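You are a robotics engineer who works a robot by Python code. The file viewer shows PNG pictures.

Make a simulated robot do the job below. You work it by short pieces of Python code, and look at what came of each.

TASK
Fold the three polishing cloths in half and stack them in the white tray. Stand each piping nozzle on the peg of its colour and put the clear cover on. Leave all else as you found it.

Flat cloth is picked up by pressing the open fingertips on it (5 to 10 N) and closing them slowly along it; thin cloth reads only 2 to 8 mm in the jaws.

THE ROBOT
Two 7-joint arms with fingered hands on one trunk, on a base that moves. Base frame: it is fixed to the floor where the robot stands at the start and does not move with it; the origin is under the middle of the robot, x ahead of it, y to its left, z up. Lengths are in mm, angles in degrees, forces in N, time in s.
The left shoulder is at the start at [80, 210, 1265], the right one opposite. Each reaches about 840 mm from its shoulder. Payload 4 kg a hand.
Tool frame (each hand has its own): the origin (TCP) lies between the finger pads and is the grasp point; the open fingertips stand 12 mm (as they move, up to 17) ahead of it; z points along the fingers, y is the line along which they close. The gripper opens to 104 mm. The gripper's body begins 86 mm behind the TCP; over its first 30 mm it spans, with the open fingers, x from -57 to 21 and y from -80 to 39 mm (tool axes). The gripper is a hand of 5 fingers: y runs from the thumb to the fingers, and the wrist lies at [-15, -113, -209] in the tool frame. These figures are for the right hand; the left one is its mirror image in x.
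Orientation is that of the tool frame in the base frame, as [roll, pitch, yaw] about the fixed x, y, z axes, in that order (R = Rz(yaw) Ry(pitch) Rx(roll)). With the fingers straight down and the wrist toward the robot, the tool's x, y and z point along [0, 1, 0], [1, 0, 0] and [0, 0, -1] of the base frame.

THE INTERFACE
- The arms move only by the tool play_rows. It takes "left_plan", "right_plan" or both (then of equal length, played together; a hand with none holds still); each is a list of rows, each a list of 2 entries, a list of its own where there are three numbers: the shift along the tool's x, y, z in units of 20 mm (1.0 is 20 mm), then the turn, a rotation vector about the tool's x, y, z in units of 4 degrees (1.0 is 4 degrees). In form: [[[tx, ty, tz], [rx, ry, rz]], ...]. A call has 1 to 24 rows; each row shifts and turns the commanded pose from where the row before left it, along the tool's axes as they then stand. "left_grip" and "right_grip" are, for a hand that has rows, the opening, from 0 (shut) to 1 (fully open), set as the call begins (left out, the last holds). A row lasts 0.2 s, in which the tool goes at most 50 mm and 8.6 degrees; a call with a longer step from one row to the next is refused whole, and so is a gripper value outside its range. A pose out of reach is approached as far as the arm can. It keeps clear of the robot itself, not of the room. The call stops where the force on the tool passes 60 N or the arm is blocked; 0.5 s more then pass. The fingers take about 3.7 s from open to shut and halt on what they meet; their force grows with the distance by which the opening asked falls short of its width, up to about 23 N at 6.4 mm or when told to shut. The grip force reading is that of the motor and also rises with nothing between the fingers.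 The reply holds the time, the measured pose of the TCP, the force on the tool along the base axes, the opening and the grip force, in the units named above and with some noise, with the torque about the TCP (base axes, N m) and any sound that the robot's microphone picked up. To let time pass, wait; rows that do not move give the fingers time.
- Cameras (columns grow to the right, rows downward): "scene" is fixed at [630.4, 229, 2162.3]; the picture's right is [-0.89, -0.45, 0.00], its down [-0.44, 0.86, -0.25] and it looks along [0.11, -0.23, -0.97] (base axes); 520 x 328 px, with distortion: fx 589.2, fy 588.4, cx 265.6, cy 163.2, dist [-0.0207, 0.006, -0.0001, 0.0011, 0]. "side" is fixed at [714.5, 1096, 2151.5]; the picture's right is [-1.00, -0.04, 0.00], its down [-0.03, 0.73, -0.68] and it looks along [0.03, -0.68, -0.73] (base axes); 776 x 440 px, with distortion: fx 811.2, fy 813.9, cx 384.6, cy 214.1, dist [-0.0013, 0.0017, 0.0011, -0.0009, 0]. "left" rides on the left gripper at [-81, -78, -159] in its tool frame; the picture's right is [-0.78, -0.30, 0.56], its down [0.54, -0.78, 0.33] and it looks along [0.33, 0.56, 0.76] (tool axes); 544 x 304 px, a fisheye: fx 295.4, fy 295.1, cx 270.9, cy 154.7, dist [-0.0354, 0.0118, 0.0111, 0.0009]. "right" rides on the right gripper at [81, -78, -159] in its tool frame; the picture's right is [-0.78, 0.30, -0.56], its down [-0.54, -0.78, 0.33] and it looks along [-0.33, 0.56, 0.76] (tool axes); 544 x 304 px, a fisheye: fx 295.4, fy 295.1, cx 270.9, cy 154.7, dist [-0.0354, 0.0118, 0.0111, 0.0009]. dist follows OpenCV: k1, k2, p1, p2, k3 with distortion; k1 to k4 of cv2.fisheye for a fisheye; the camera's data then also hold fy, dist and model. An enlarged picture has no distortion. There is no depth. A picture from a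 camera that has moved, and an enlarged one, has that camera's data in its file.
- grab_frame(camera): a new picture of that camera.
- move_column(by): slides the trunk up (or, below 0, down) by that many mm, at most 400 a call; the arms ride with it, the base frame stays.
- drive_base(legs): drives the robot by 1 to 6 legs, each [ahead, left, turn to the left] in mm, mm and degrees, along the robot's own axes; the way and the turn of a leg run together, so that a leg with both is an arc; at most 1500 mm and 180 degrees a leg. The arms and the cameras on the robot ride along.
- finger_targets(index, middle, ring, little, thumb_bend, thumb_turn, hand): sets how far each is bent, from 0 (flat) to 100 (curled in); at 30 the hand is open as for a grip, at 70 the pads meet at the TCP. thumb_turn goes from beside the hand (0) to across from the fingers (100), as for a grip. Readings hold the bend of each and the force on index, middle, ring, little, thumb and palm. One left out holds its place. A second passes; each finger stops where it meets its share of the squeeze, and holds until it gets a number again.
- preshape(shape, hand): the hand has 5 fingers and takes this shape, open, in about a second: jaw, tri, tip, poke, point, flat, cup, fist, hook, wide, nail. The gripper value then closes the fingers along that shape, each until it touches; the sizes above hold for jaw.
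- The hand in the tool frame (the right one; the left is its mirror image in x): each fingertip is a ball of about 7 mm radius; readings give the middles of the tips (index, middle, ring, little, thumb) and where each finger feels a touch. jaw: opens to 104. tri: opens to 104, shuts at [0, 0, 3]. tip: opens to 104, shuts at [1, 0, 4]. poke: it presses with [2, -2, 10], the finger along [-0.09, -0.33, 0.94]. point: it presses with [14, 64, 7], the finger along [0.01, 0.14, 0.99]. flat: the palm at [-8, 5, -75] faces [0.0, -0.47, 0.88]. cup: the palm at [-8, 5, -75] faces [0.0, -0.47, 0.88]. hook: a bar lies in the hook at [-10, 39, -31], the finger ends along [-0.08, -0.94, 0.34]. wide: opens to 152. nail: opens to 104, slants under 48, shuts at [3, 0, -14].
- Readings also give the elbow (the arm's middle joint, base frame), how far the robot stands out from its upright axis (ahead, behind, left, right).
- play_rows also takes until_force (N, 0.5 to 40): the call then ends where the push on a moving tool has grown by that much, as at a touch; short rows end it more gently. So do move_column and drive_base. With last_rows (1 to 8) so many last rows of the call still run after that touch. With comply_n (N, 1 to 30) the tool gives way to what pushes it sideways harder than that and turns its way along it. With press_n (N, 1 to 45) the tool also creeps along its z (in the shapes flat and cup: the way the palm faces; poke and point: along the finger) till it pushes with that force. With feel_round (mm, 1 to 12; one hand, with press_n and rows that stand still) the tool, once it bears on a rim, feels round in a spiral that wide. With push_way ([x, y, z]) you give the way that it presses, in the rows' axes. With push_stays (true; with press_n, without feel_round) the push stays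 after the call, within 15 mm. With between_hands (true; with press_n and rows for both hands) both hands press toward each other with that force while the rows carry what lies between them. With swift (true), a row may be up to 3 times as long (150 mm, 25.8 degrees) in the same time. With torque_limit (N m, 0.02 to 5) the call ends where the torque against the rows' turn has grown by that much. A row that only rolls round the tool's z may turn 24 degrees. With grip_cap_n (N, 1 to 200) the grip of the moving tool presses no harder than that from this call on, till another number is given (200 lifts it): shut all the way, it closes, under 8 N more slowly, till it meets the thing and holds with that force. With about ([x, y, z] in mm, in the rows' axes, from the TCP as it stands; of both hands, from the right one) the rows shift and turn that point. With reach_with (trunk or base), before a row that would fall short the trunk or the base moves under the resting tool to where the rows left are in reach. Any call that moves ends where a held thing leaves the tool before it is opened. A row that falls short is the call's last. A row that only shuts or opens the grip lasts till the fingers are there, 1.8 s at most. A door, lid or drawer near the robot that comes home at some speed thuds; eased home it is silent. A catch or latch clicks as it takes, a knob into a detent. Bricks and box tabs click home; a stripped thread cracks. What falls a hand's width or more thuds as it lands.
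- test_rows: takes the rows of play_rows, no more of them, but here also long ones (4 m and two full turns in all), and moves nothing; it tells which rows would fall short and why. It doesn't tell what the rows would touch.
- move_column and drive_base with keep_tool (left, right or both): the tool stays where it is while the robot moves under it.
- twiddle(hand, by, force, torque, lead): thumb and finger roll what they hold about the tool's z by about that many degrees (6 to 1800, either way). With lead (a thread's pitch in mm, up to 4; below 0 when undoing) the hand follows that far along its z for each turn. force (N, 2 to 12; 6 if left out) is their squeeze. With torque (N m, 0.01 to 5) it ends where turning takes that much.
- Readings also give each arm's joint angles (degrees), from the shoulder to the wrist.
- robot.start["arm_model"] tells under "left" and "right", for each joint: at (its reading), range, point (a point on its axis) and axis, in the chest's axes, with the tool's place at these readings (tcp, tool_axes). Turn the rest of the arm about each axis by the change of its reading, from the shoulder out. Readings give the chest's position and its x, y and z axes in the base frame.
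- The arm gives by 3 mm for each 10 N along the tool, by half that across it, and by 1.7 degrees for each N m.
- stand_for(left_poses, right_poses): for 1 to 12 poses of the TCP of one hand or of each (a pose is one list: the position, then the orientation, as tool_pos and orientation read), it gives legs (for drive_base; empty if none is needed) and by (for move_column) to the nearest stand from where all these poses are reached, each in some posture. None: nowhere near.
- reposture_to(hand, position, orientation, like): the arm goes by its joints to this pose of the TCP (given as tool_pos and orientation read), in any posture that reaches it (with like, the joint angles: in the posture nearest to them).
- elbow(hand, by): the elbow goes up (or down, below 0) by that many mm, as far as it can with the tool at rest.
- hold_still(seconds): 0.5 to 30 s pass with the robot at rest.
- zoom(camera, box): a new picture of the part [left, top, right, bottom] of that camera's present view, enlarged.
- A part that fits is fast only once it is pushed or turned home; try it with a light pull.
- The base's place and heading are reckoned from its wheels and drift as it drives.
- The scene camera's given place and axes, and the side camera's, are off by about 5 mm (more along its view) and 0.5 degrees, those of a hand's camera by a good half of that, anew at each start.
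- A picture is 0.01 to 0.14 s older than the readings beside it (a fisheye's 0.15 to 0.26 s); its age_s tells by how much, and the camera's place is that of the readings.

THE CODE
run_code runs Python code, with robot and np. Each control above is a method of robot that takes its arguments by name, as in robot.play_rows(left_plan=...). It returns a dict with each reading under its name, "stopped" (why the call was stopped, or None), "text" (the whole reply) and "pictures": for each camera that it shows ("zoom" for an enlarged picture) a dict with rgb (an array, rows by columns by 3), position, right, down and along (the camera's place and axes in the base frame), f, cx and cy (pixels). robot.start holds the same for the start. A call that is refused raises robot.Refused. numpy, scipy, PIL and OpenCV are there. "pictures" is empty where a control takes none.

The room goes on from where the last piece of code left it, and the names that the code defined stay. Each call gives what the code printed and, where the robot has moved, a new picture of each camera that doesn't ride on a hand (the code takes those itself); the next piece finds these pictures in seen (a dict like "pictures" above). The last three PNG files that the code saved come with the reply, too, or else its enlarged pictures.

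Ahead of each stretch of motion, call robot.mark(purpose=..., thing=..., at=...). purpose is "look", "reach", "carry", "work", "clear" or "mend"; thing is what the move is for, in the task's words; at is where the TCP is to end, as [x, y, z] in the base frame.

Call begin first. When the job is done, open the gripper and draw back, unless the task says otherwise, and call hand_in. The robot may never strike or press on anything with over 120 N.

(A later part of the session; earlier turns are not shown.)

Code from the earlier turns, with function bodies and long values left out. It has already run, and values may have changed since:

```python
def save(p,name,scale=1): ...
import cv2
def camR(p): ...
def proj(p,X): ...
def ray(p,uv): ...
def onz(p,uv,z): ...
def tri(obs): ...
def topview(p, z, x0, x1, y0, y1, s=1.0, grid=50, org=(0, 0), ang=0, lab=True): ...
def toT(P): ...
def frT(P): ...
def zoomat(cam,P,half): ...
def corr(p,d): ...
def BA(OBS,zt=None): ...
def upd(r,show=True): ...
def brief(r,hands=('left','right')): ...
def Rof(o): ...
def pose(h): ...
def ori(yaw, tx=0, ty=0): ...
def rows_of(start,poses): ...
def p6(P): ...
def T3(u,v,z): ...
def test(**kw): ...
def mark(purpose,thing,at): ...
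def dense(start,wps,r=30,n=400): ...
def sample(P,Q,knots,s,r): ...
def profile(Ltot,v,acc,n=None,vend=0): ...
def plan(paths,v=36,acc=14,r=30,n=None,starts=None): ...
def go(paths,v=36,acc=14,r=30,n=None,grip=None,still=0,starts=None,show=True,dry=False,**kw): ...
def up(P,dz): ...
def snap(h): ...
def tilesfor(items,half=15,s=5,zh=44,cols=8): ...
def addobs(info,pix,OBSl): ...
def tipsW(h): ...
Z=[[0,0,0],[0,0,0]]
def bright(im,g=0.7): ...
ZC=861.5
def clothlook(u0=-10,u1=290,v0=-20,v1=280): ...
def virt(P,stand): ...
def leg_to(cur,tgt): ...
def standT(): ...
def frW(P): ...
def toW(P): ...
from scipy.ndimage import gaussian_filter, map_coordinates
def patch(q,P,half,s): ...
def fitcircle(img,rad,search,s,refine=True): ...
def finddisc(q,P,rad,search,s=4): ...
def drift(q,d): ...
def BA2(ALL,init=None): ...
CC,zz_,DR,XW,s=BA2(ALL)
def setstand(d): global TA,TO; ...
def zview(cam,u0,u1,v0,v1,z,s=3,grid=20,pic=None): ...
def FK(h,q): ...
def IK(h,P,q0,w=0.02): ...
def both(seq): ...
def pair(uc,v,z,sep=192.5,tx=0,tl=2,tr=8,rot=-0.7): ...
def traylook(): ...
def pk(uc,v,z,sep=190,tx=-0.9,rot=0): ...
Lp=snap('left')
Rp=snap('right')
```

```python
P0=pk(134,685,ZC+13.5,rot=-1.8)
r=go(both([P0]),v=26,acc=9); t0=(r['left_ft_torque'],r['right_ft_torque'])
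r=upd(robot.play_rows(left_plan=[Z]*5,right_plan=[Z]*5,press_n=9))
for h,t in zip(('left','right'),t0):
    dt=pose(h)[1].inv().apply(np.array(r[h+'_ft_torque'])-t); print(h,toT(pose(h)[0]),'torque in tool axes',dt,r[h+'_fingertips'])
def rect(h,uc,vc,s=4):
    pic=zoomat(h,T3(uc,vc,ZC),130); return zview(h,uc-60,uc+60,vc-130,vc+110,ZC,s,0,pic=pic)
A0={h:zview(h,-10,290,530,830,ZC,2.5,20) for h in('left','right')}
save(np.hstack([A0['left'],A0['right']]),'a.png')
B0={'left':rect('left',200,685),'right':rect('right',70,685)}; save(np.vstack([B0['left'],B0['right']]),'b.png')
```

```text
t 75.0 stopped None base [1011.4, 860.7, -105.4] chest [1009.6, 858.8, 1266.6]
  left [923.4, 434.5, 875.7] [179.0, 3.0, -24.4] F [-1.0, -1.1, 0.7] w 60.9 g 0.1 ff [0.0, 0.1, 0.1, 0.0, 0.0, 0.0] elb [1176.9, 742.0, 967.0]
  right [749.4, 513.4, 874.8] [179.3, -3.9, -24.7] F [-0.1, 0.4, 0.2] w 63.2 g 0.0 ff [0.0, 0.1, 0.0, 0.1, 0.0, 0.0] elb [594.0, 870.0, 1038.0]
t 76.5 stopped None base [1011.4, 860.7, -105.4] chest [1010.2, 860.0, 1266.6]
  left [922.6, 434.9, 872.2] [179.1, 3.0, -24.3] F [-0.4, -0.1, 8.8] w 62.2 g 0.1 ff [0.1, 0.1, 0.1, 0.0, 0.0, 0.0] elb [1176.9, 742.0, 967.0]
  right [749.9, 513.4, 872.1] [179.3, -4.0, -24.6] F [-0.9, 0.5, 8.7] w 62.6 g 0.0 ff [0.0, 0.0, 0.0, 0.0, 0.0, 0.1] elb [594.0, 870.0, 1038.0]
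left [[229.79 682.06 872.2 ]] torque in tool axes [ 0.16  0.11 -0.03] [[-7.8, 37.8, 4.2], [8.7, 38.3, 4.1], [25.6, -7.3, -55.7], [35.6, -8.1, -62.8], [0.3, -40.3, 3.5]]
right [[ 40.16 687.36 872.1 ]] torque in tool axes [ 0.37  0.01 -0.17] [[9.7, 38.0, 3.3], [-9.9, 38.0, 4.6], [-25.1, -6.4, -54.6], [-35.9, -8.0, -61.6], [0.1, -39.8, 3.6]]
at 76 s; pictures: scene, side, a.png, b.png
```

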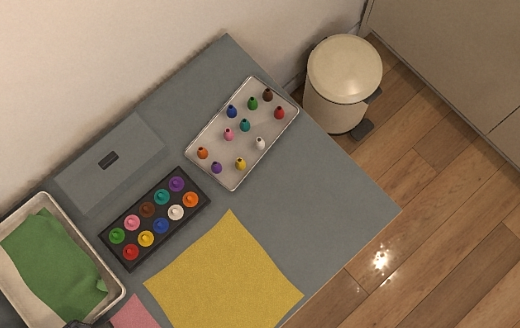

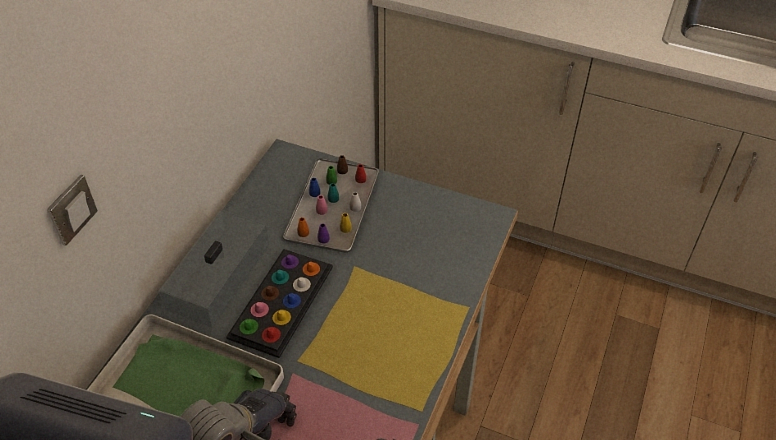

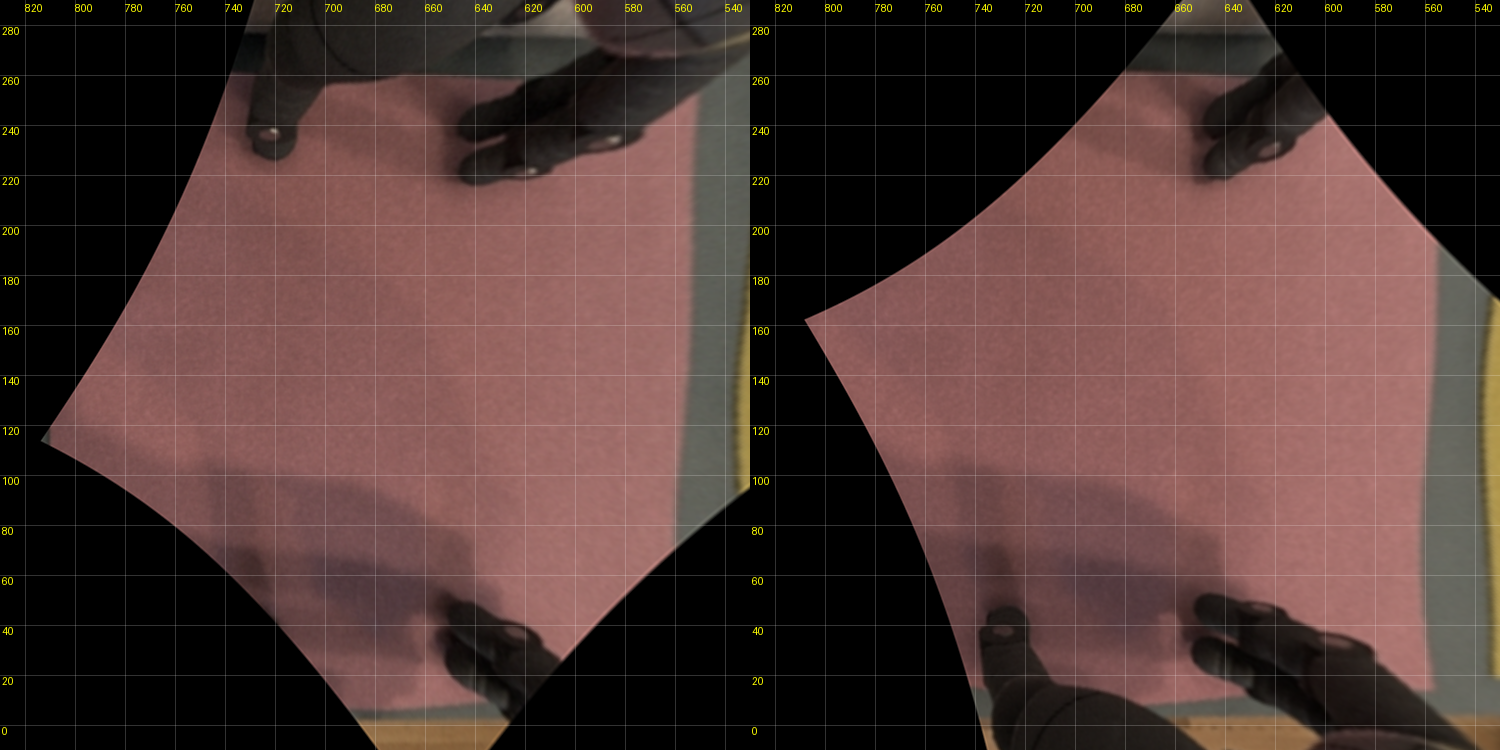

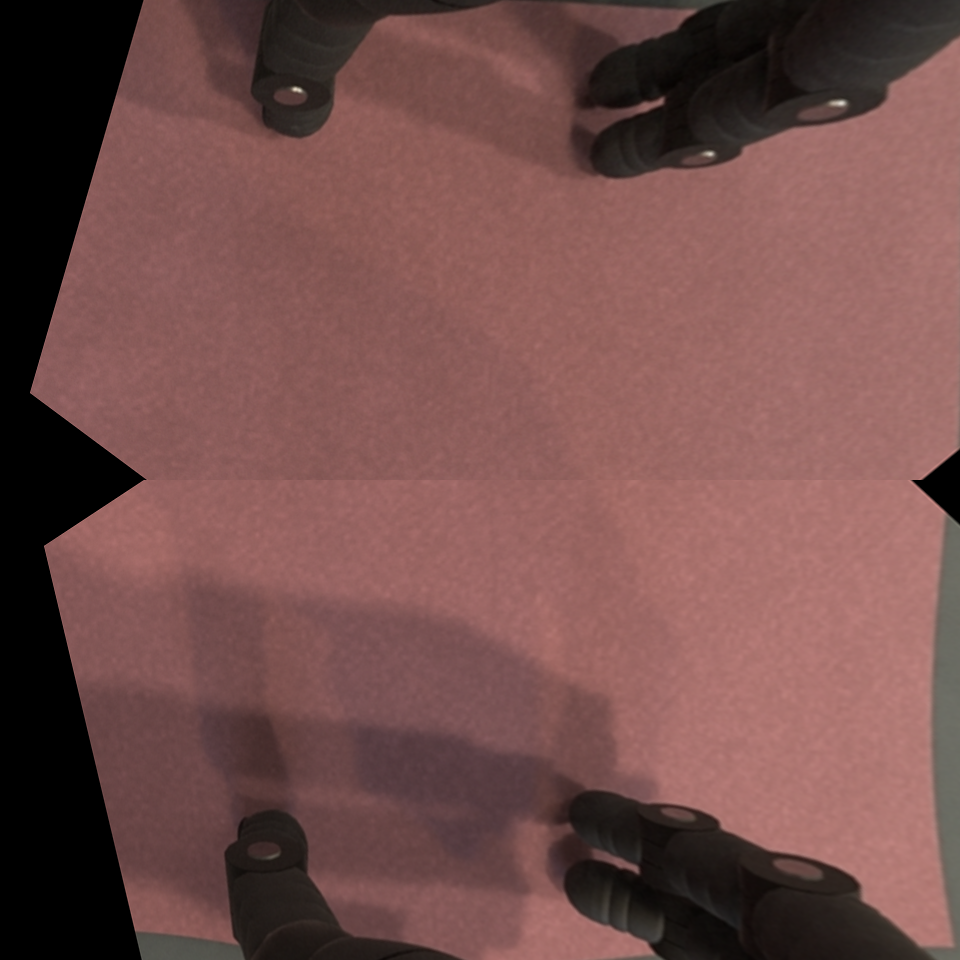

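```python
mark('work','pink polishing cloth',pose('right')[0])
def roll(d,n): return [[[0,0,0],[d/4,0,0]]]+[Z]*(n-1)
r=upd(robot.play_rows(left_plan=roll(0.15,4),right_plan=roll(0.45,4),left_grip=0.4,right_grip=0.4,press_n=9))
for h,t in zip(('left','right'),t0):
    dt=pose(h)[1].inv().apply(np.array(r[h+'_ft_torque'])-t); print(h,toT(pose(h)[0]),'torque in tool axes',dt,r[h+'_fingertips'])
def hp(im):
    g=im.astype(np.float32).mean(2); return (gaussian_filter(g,1.2)-gaussian_filter(g,6)).astype(np.float32)
def track(a,b,r0,c0,hw=36,sr=40,sc=160):
    A,B=hp(a),hp(b); t=A[r0-hw:r0+hw,c0-hw:c0+hw]; r1=max(0,r0-hw-sr); c1=max(0,c0-hw-sc)
    m=cv2.matchTemplate(B[r1:r0+hw+sr,c1:c0+hw+sc],t,cv2.TM_CCOEFF_NORMED); i,j=np.unravel_index(m.argmax(),m.shape)
    return (-(r1+i+hw-r0)/4,-(c1+j+hw-c0)/4,round(float(m.max()),2))
def flow(Ba,Bb):
    for h,rr in(('left',230),('right',240)):
        print(h,'(du,dv,q) near..far',[track(Ba[h],Bb[h],rr,c) for c in(160,220,700,780)])
B1={'left':rect('left',200,685),'right':rect('right',70,685)}; save(np.vstack([B1['left'],B1['right']]),'b.png'); flow(B0,B1)
save(np.hstack([zview(h,-10,290,530,830,ZC,2.5,20) for h in('left','right')]),'a.png')
```

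```text
t 77.8 stopped None base [1011.5, 860.9, -105.4] chest [1010.4, 860.9, 1266.6]
  left [922.5, 436.0, 871.3] [179.1, 3.1, -24.4] F [-1.9, 1.6, 7.6] w 31.5 g 4.4 ff [0.0, 0.1, 0.0, 0.0, 0.0, 0.0] elb [1179.0, 742.0, 967.0]
  right [751.6, 515.1, 871.0] [179.6, -4.1, -24.5] F [1.7, 4.0, 6.9] w 35.1 g 6.2 ff [0.0, 0.0, 0.0, 0.0, 0.0, 0.1] elb [594.0, 871.0, 1038.0]
left [[229.27 683.03 871.3 ]] torque in tool axes [ 0.13  0.12 -0.09] [[-8.3, 17.3, 3.2], [9.4, 21.9, 2.5], [24.9, -6.8, -60.8], [36.6, -7.1, -66.8], [-1.1, -18.5, 1.9]]
right [[ 41.07 689.58 871.  ]] torque in tool axes [ 0.43  0.06 -0.08] [[7.9, 20.0, 2.1], [-8.5, 19.9, 1.7], [-24.8, -6.7, -60.7], [-36.2, -6.8, -65.6], [0.7, -22.4, 1.2]]
left (du,dv,q) near..far [(np.float64(-0.75), np.float64(-20.5), 0.64), (np.float64(-0.75), np.float64(-20.25), 0.38), (np.float64(1.75), np.float64(15.5), 0.63), (np.float64(2.25), np.float64(16.25), 0.7)]
right (du,dv,q) near..far [(np.float64(0.75), np.float64(-16.25), 0.62), (np.float64(0.5), np.float64(-16.0), 0.43), (np.float64(2.75), np.float64(12.25), 0.8), (np.float64(3.25), np.float64(12.75), 0.88)]
at 78 s; pictures: scene, side, b.png, a.png
```

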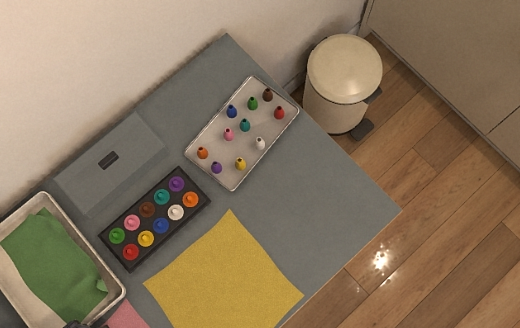

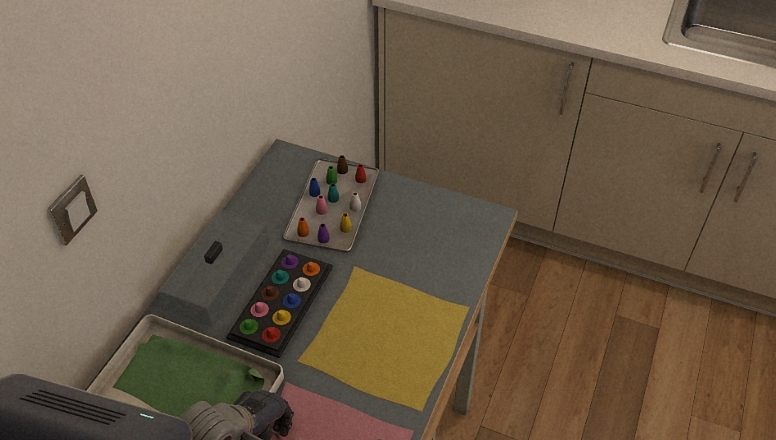

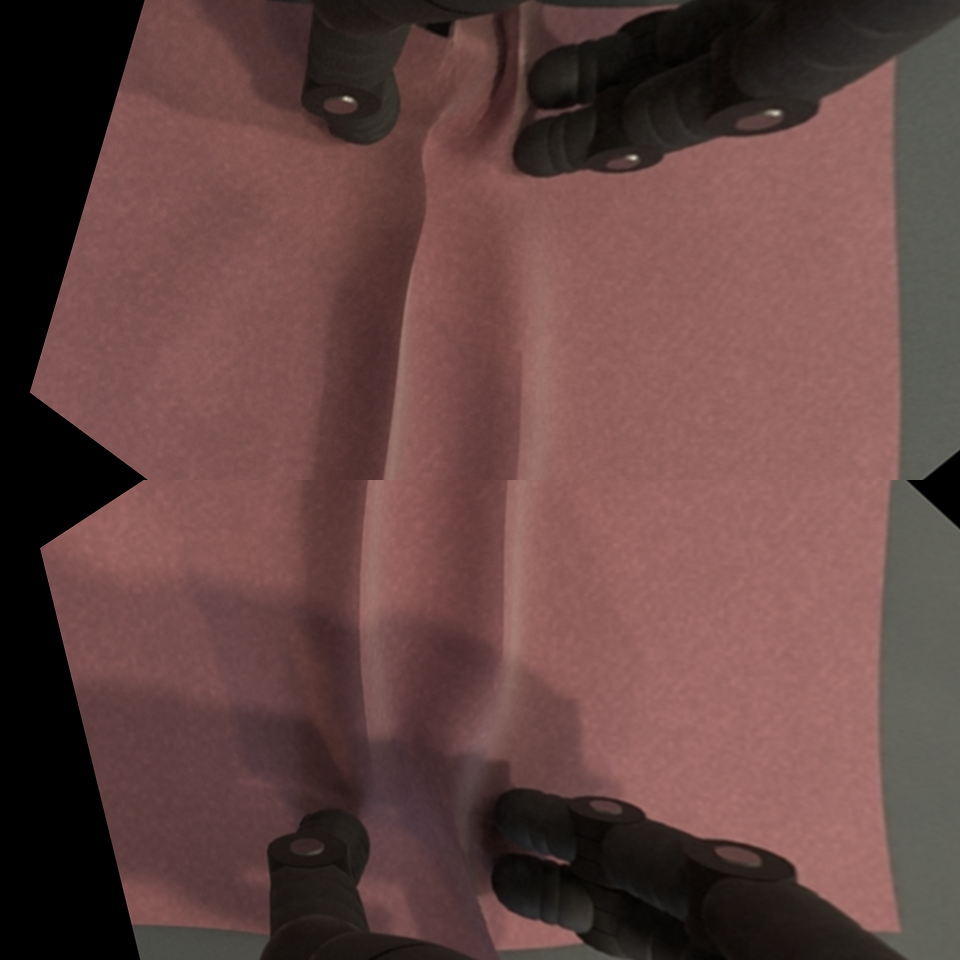

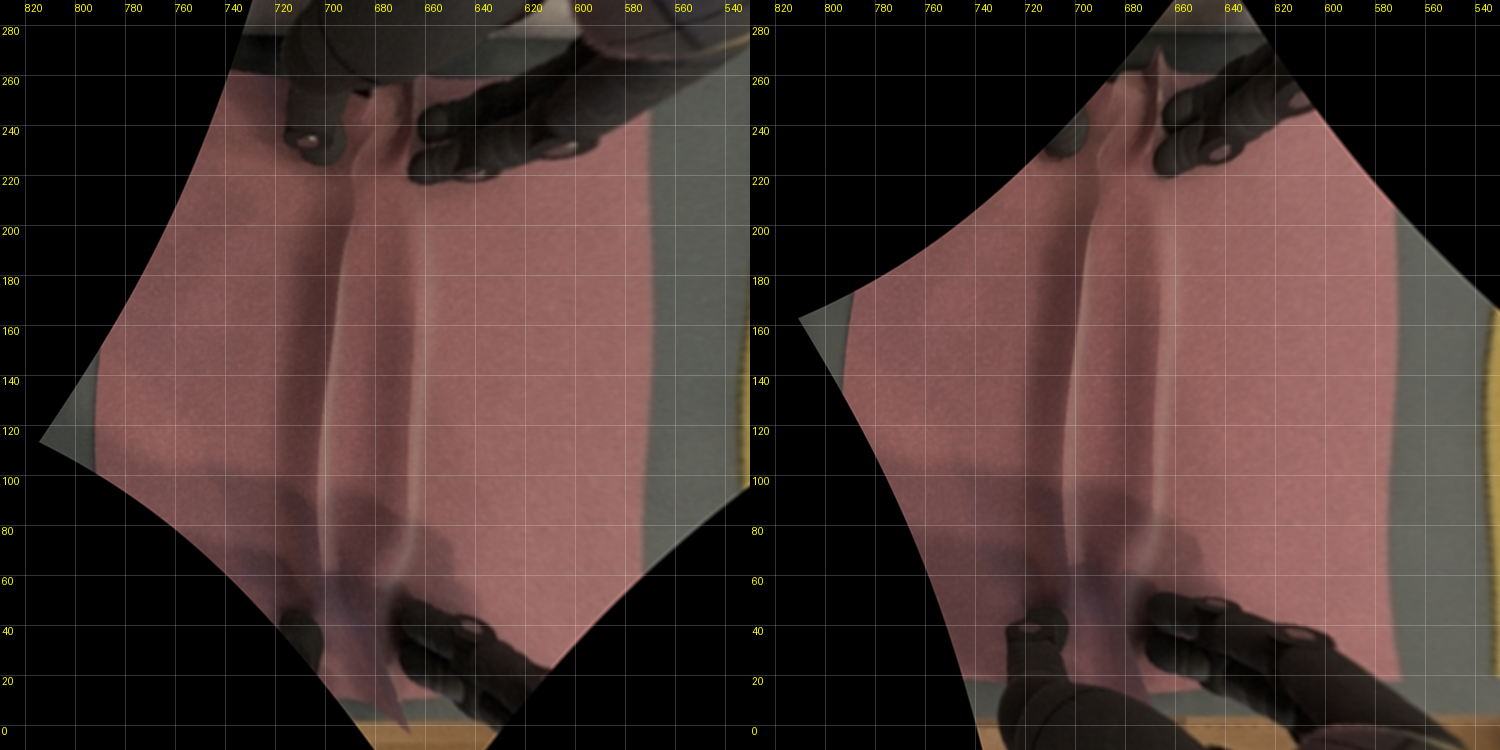

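```python
r=upd(robot.play_rows(left_plan=[Z]*4,right_plan=[Z]*4,left_grip=0.18,right_grip=0.18,press_n=8))
for h,t in zip(('left','right'),t0):
    dt=pose(h)[1].inv().apply(np.array(r[h+'_ft_torque'])-t); print(h,toT(pose(h)[0]),'torque in tool axes',dt,r[h+'_fingertips'])
B2={'left':rect('left',200,685),'right':rect('right',70,685)}; flow(B1,B2)
save(np.hstack([zview(h,-10,290,530,830,ZC,2.5,20) for h in('left','right')]),'a.png')
def pinchlook():
    c=zoomat('left',pose('right')[0],50)['rgb']; d=zoomat('right',pose('right')[0],80)['rgb']
    a=zoomat('right',pose('left')[0],50)['rgb']; b=zoomat('left',pose('left')[0],80)['rgb']
    save(bright(np.vstack([np.hstack([a,b]),np.hstack([c,d])])),'b.png',1.0)
pinchlook()
```

```text
t 79.2 stopped None base [1011.4, 860.7, -105.4] chest [1009.9, 859.5, 1266.7]
  left [921.7, 434.8, 870.8] [178.9, 3.1, -24.4] F [-1.2, 0.1, 8.4] w 15.1 g 2.0 ff [0.0, 0.1, 0.0, 0.0, 0.0, 0.0] elb [1179.0, 742.0, 967.0]
  right [749.5, 511.6, 870.5] [179.2, -3.7, -24.6] F [-1.4, -2.9, 8.8] w 15.3 g 2.9 ff [0.1, 0.0, 0.0, 0.1, 0.0, 0.0] elb [595.0, 869.0, 1037.0]
left [[229.   681.62 870.8 ]] torque in tool axes [ 0.02 -0.06 -0.08] [[-9.6, 10.1, 2.3], [8.7, 12.0, 1.8], [24.9, -4.4, -65.5], [37.6, -5.4, -70.1], [-1.0, -11.2, 0.6]]
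right [[ 40.49 685.54 870.5 ]] torque in tool axes [ 0.23 -0.14 -0.12] [[8.4, 10.2, 2.8], [-9.3, 10.6, 2.0], [-24.7, -5.5, -65.5], [-36.5, -5.7, -70.0], [0.4, -7.8, -0.5]]
left (du,dv,q) near..far [(np.float64(-2.0), np.float64(-9.5), 0.71), (np.float64(-1.0), np.float64(-9.5), 0.66), (np.float64(3.25), np.float64(11.0), 0.54), (np.float64(4.0), np.float64(11.25), 0.69)]
right (du,dv,q) near..far [(np.float64(-1.75), np.float64(-18.0), 0.63), (np.float64(-1.0), np.float64(-17.75), 0.71), (np.float64(3.0), np.float64(4.0), 0.77), (np.float64(4.25), np.float64(4.0), 0.77)]
at 80 s; pictures: scene, side, a.png, b.png
```

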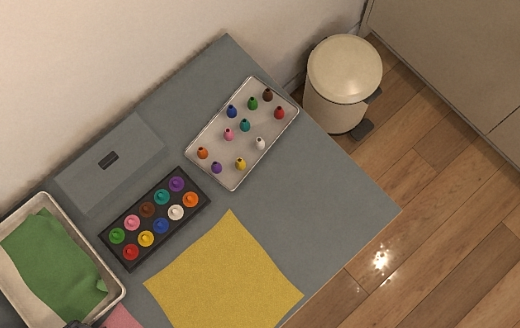

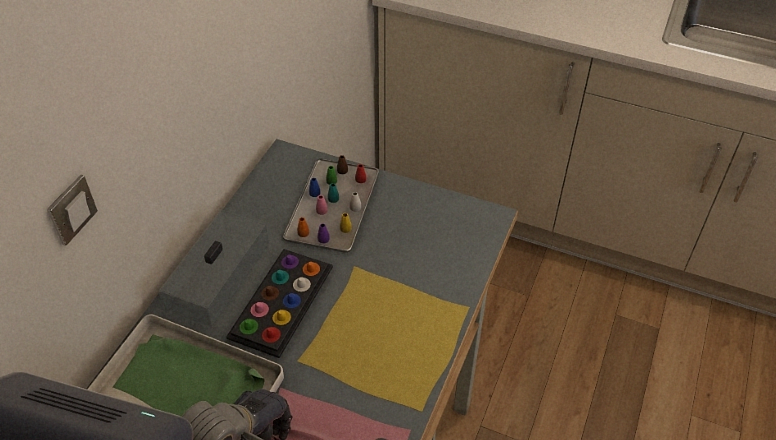

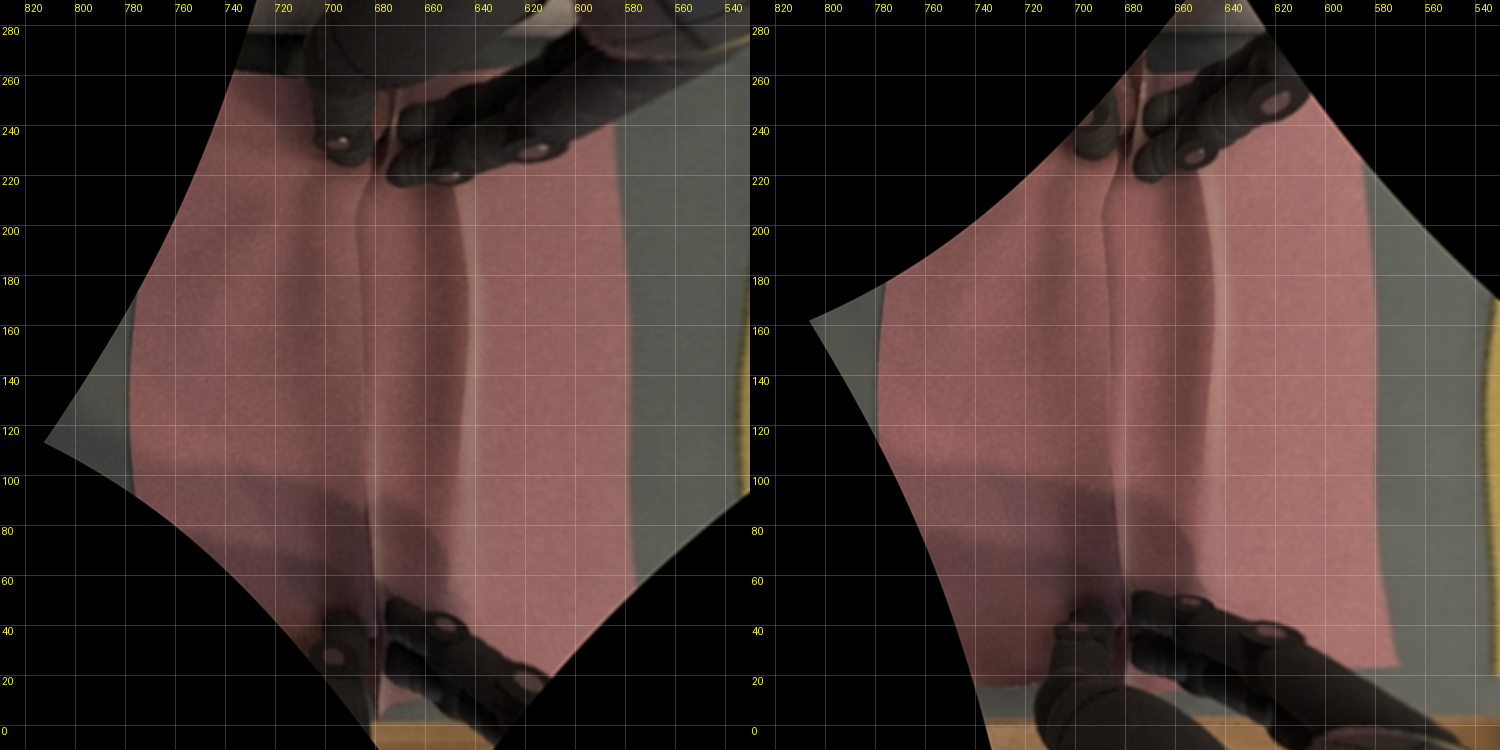

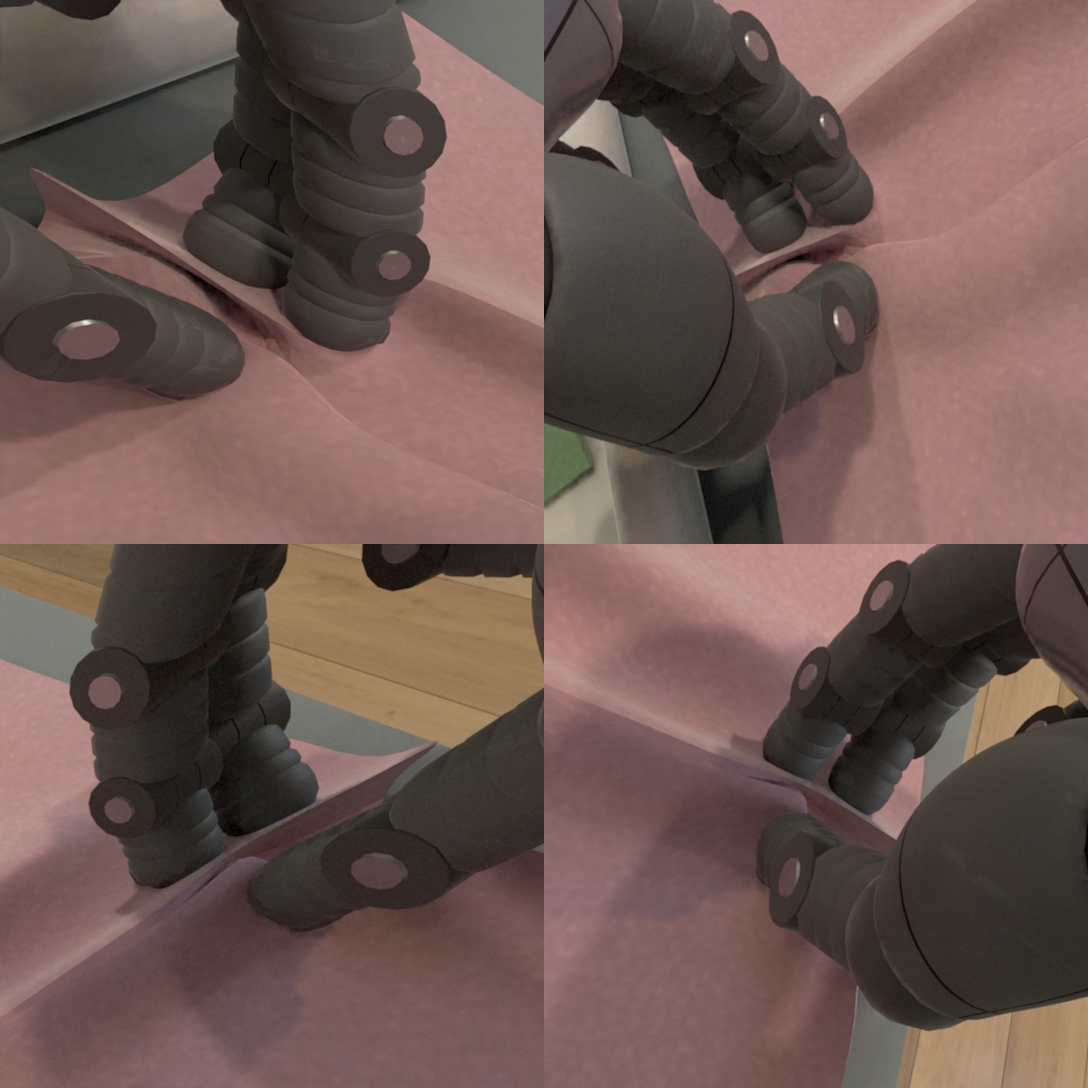

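```python
r=upd(robot.play_rows(left_plan=[Z]*4,right_plan=[Z]*4,left_grip=0.0,right_grip=0.0,press_n=7,grip_cap_n=12)); print(r['left_fingertips'],r['right_fingertips'])
pinchlook()
save(np.hstack([zview(h,-10,290,530,830,ZC,2.5,20) for h in('left','right')]),'a.png')
```

```text
t 81.2 stopped None base [1011.4, 860.8, -105.4] chest [1009.7, 859.6, 1266.6]
  left [921.7, 435.3, 872.1] [178.8, 3.2, -24.4] F [-1.7, -0.2, 7.3] w 6.9 g 12.1 ff [0.1, 0.1, 0.0, 0.1, 0.0, 0.1] elb [1180.0, 742.0, 967.0]
  right [749.7, 512.0, 871.8] [179.2, -3.7, -24.5] F [-1.1, -3.5, 8.1] w 8.0 g 12.1 ff [0.0, 0.0, 0.0, 0.0, 0.0, 0.0] elb [595.0, 869.0, 1037.0]
[[-8.7, 6.8, 4.3], [9.0, 8.6, 2.9], [25.0, -5.9, -65.4], [37.6, -5.4, -70.1], [-1.9, -10.1, 2.1]] [[8.6, 9.5, 3.2], [-9.3, 9.5, 2.6], [-24.7, -5.5, -65.5], [-37.2, -6.0, -71.1], [0.8, -7.7, 0.8]]
at 81 s; pictures: scene, side, b.png, a.png
```

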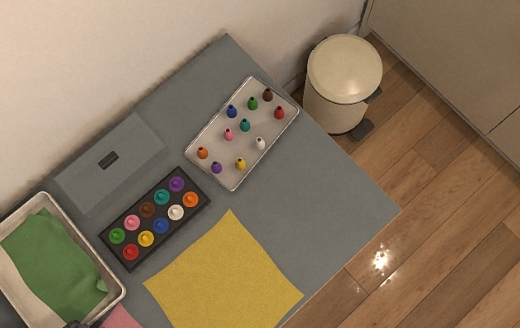

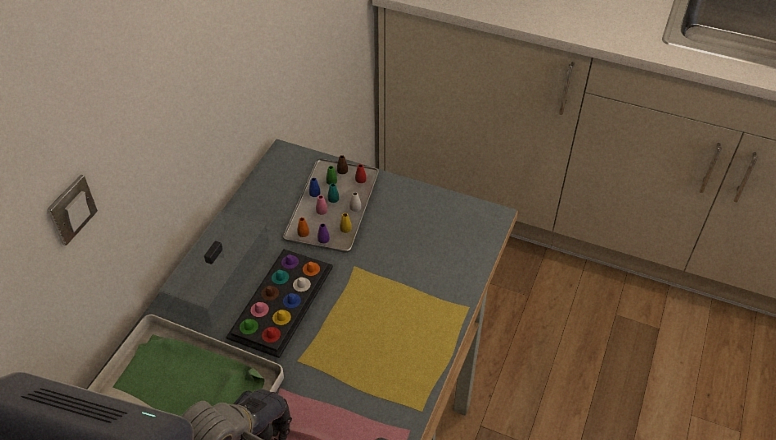

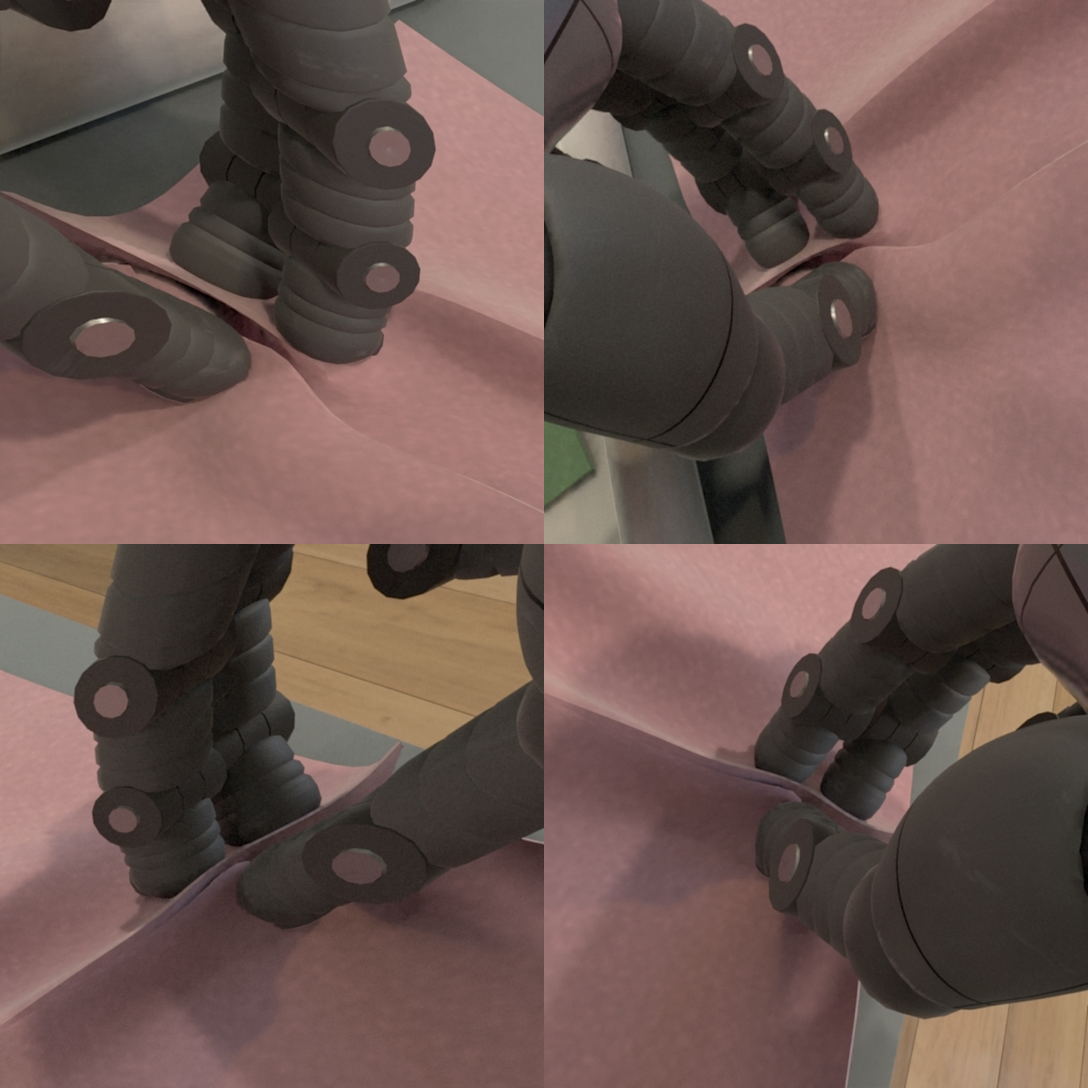

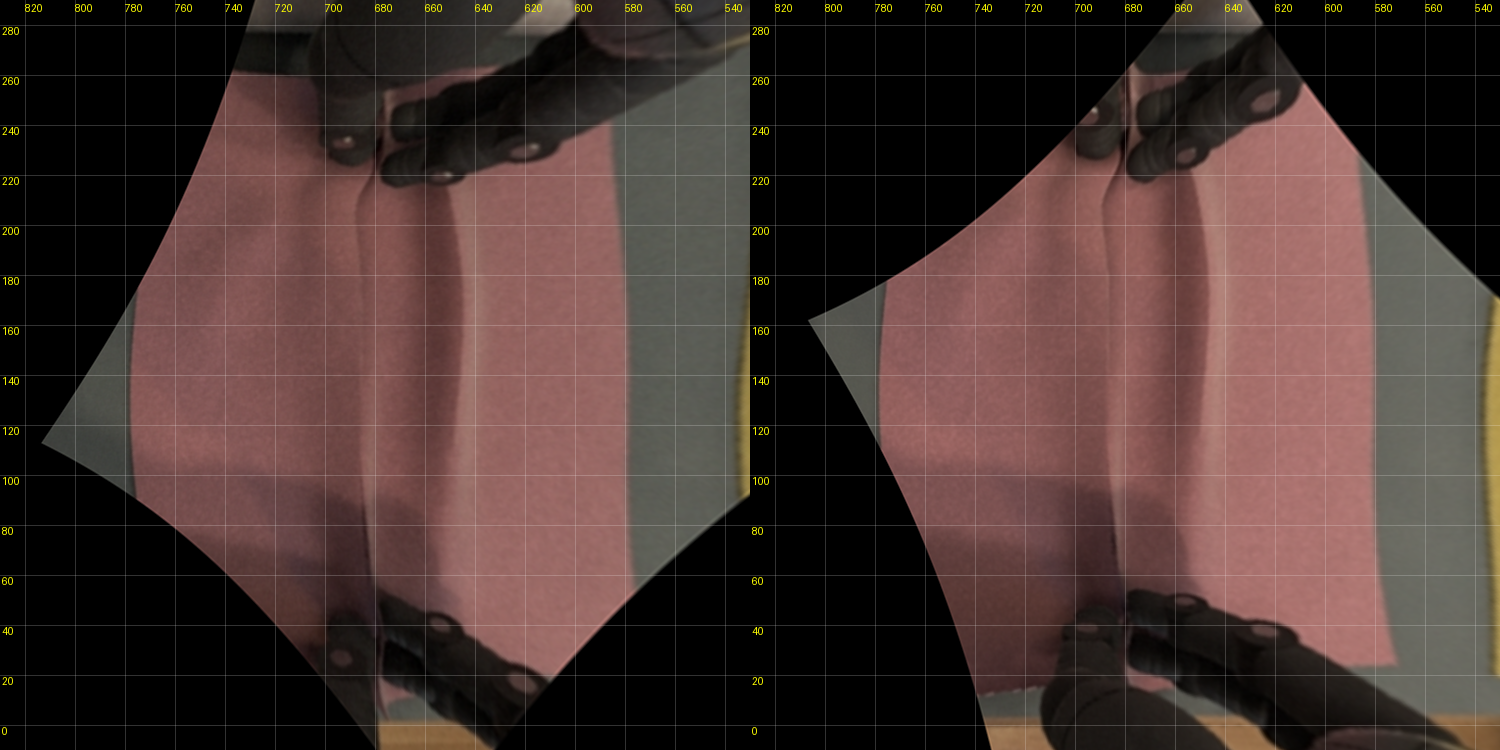

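```python
mark('work','pink polishing cloth',T3(40,680,1022))
r=go(both([pk(135,683,1022,sep=191,rot=-1)]),v=14,acc=3)
print(r['left_fingertips'],r['right_fingertips'],toT(r['left_elbow']),r['left_joint angles'])
L2=snap('left');R2=snap('right'); save(bright(np.vstack([L2['rgb'],R2['rgb']])),'c.png',2)
pinchlook()
```

```text
t 84.8 stopped None base [1011.4, 860.7, -105.4] chest [1009.1, 858.4, 1266.3]
  left [923.3, 432.7, 1018.3] [179.5, 3.0, -24.3] F [-1.5, 0.5, 1.0] w 0.2 g 11.5 ff [0.1, 0.1, 0.0, 0.0, 0.0, 0.1] elb [1049.0, 721.0, 1001.0]
  right [747.6, 511.6, 1018.7] [179.5, -4.2, -23.6] F [0.7, -0.2, -0.2] w 6.3 g 11.7 ff [0.0, 0.1, 0.0, 0.0, 0.0, 0.0] elb [581.0, 791.0, 1054.0]
[[-10.8, 3.7, 4.2], [8.7, 6.2, 2.8], [24.9, -6.1, -65.2], [37.6, -5.4, -70.1], [-2.0, -9.6, 2.7]] [[7.7, 8.2, 2.4], [-8.5, 6.2, 1.9], [-25.5, -4.4, -66.5], [-37.2, -6.0, -71.1], [1.3, -8.0, 1.4]] [[ 235.21  994.79 1001.  ]] [-66.5, 30.7, 45.3, 116.9, -24.9, -97.9, -2.0]
at 86 s; pictures: scene, side, c.png, b.png
```

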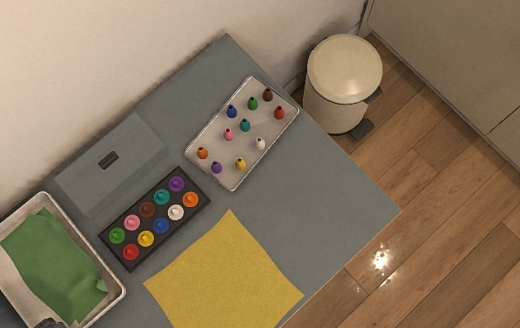

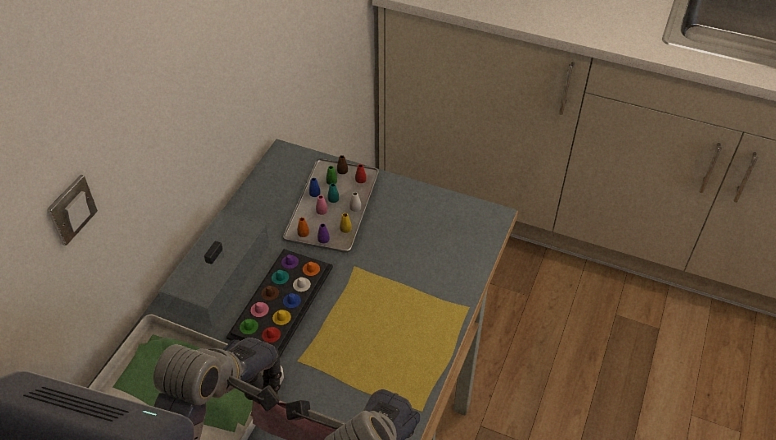

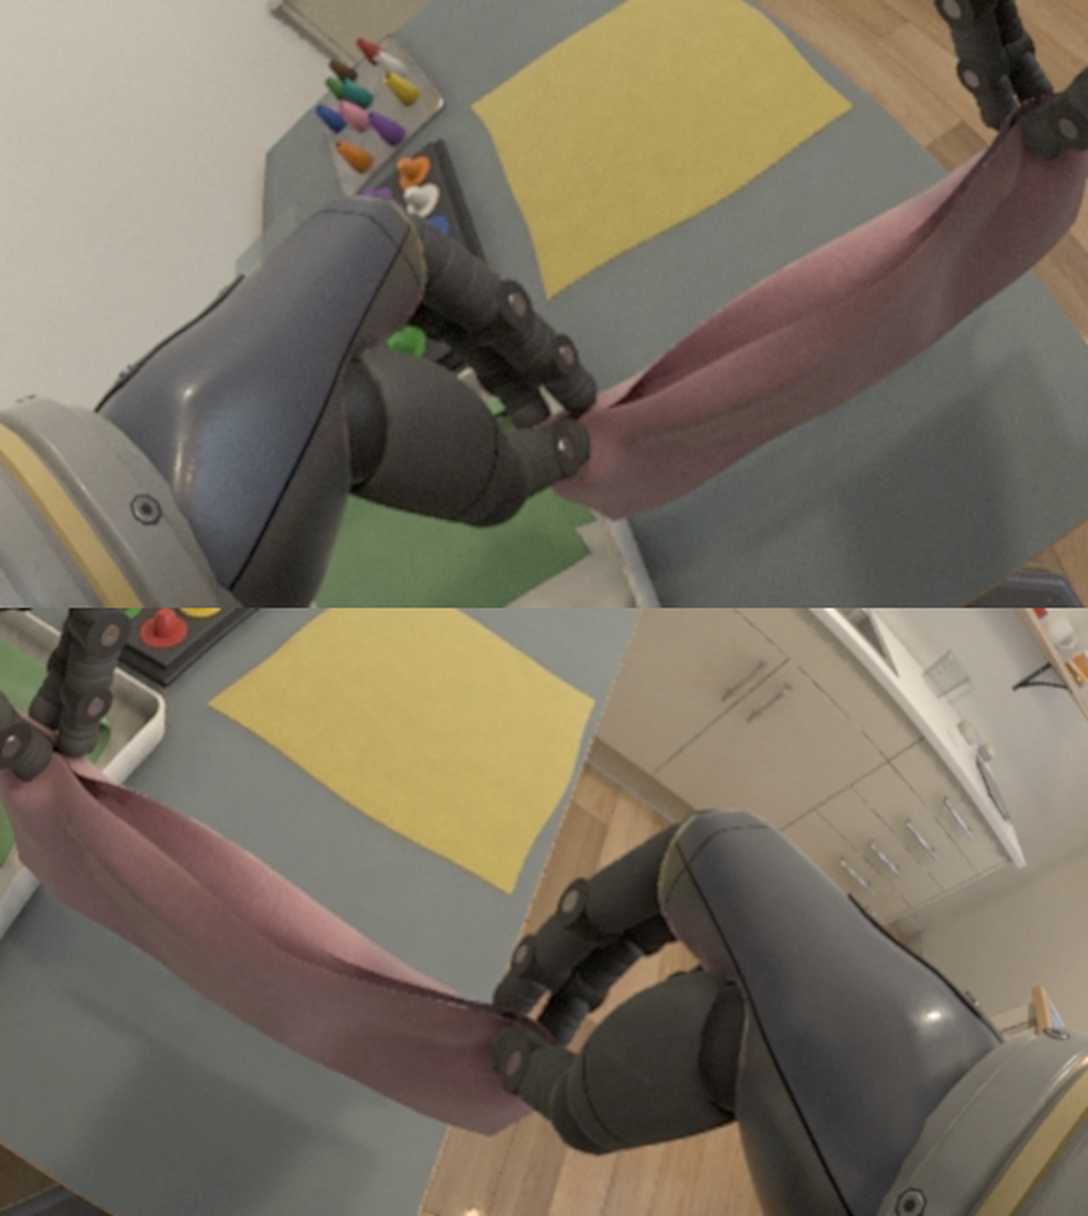

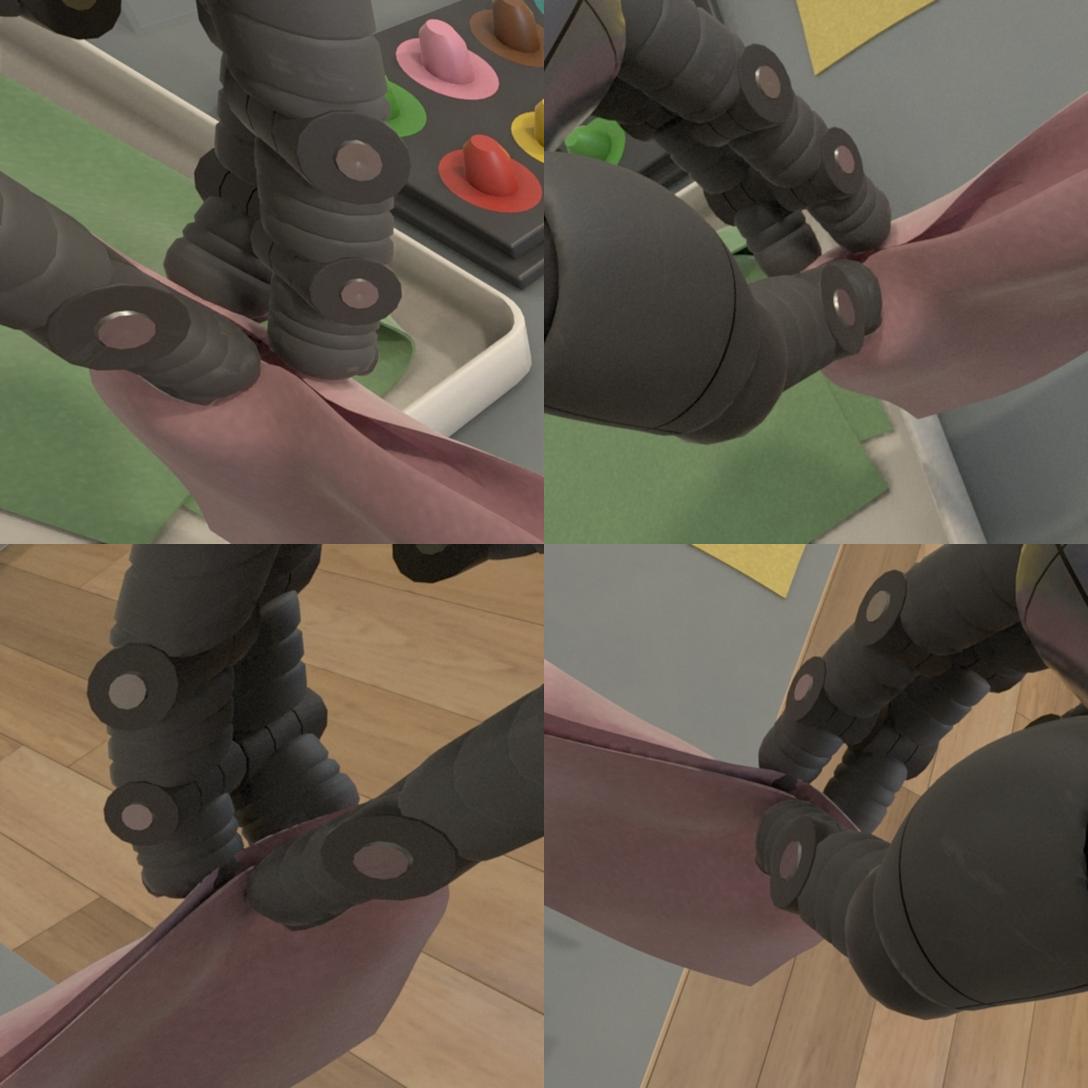

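```python
Lq,Rq=corr(L2,CC['left']),corr(R2,CC['right'])
for a,b in(((617,519),(20,860)),((1053,243),(490,1135))):
    X,e=tri([(Lq,np.array(a)/2),(Rq,(np.array(b)-[0,608])/2)]); print(toT(X),e)
print(toT(pose('left')[0]),toT(pose('right')[0]))
```

```text
[[254.64 701.86 934.48]] [0.3, 0.3]
[[-27.5  683.77 851.58]] [0.5, 0.5]
[[ 231.29  680.3  1018.3 ]] [[  38.74  684.8  1018.7 ]]
at 86 s; pictures: none, as the robot has not moved
```

```python
mark('carry','pink polishing cloth',T3(329,600,892))
def pp(v,z,tx=0,uc=425,sep=192): return pair(uc,v,z,sep=sep,tx=tx,tl=1,tr=7)
r=go(both([pp(712,1016,uc=418),pp(713,992)]),v=24,acc=5,r=15)
print(toT(r['left_elbow']))
if not r['stopped']:
    r=go(both([pp(696,974),pp(666,948),pp(640,926,tx=-5)]),v=10,acc=4,r=15)
traylook()
```

```text
t 90.5 stopped None base [1011.4, 860.7, -105.4] chest [1010.9, 857.3, 1265.8]
  left [1203.3, 350.1, 991.9] [-179.9, -0.6, -23.4] F [-1.9, 0.0, 1.5] w 0.2 g 11.7 ff [0.0, 0.0, 0.1, 0.1, 0.0, 0.0] elb [1088.0, 606.0, 1010.0]
  right [1026.2, 425.7, 991.1] [-180.0, -6.6, -23.8] F [0.7, -1.4, 0.5] w 6.3 g 12.2 ff [0.1, 0.0, 0.0, 0.0, 0.1, 0.0] elb [761.0, 599.0, 1089.0]
[[ 315.8   903.95 1010.  ]]
t 93.3 stopped None base [1011.4, 860.7, -105.4] chest [1010.9, 857.0, 1265.7]
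  left [1174.6, 281.4, 926.1] [174.9, -1.4, -23.5] F [-1.7, 0.6, 0.5] w 0.2 g 11.8 ff [0.1, 0.0, 0.0, 0.0, 0.0, 0.0] elb [1087.0, 630.0, 1001.0]
  right [998.6, 358.5, 924.9] [174.9, -7.3, -22.8] F [1.4, -0.9, 0.7] w 6.3 g 12.1 ff [0.0, 0.0, 0.1, 0.1, 0.2, 0.1] elb [739.0, 614.0, 1074.0]
at 93 s; pictures: scene, side, c.png, b.png
```

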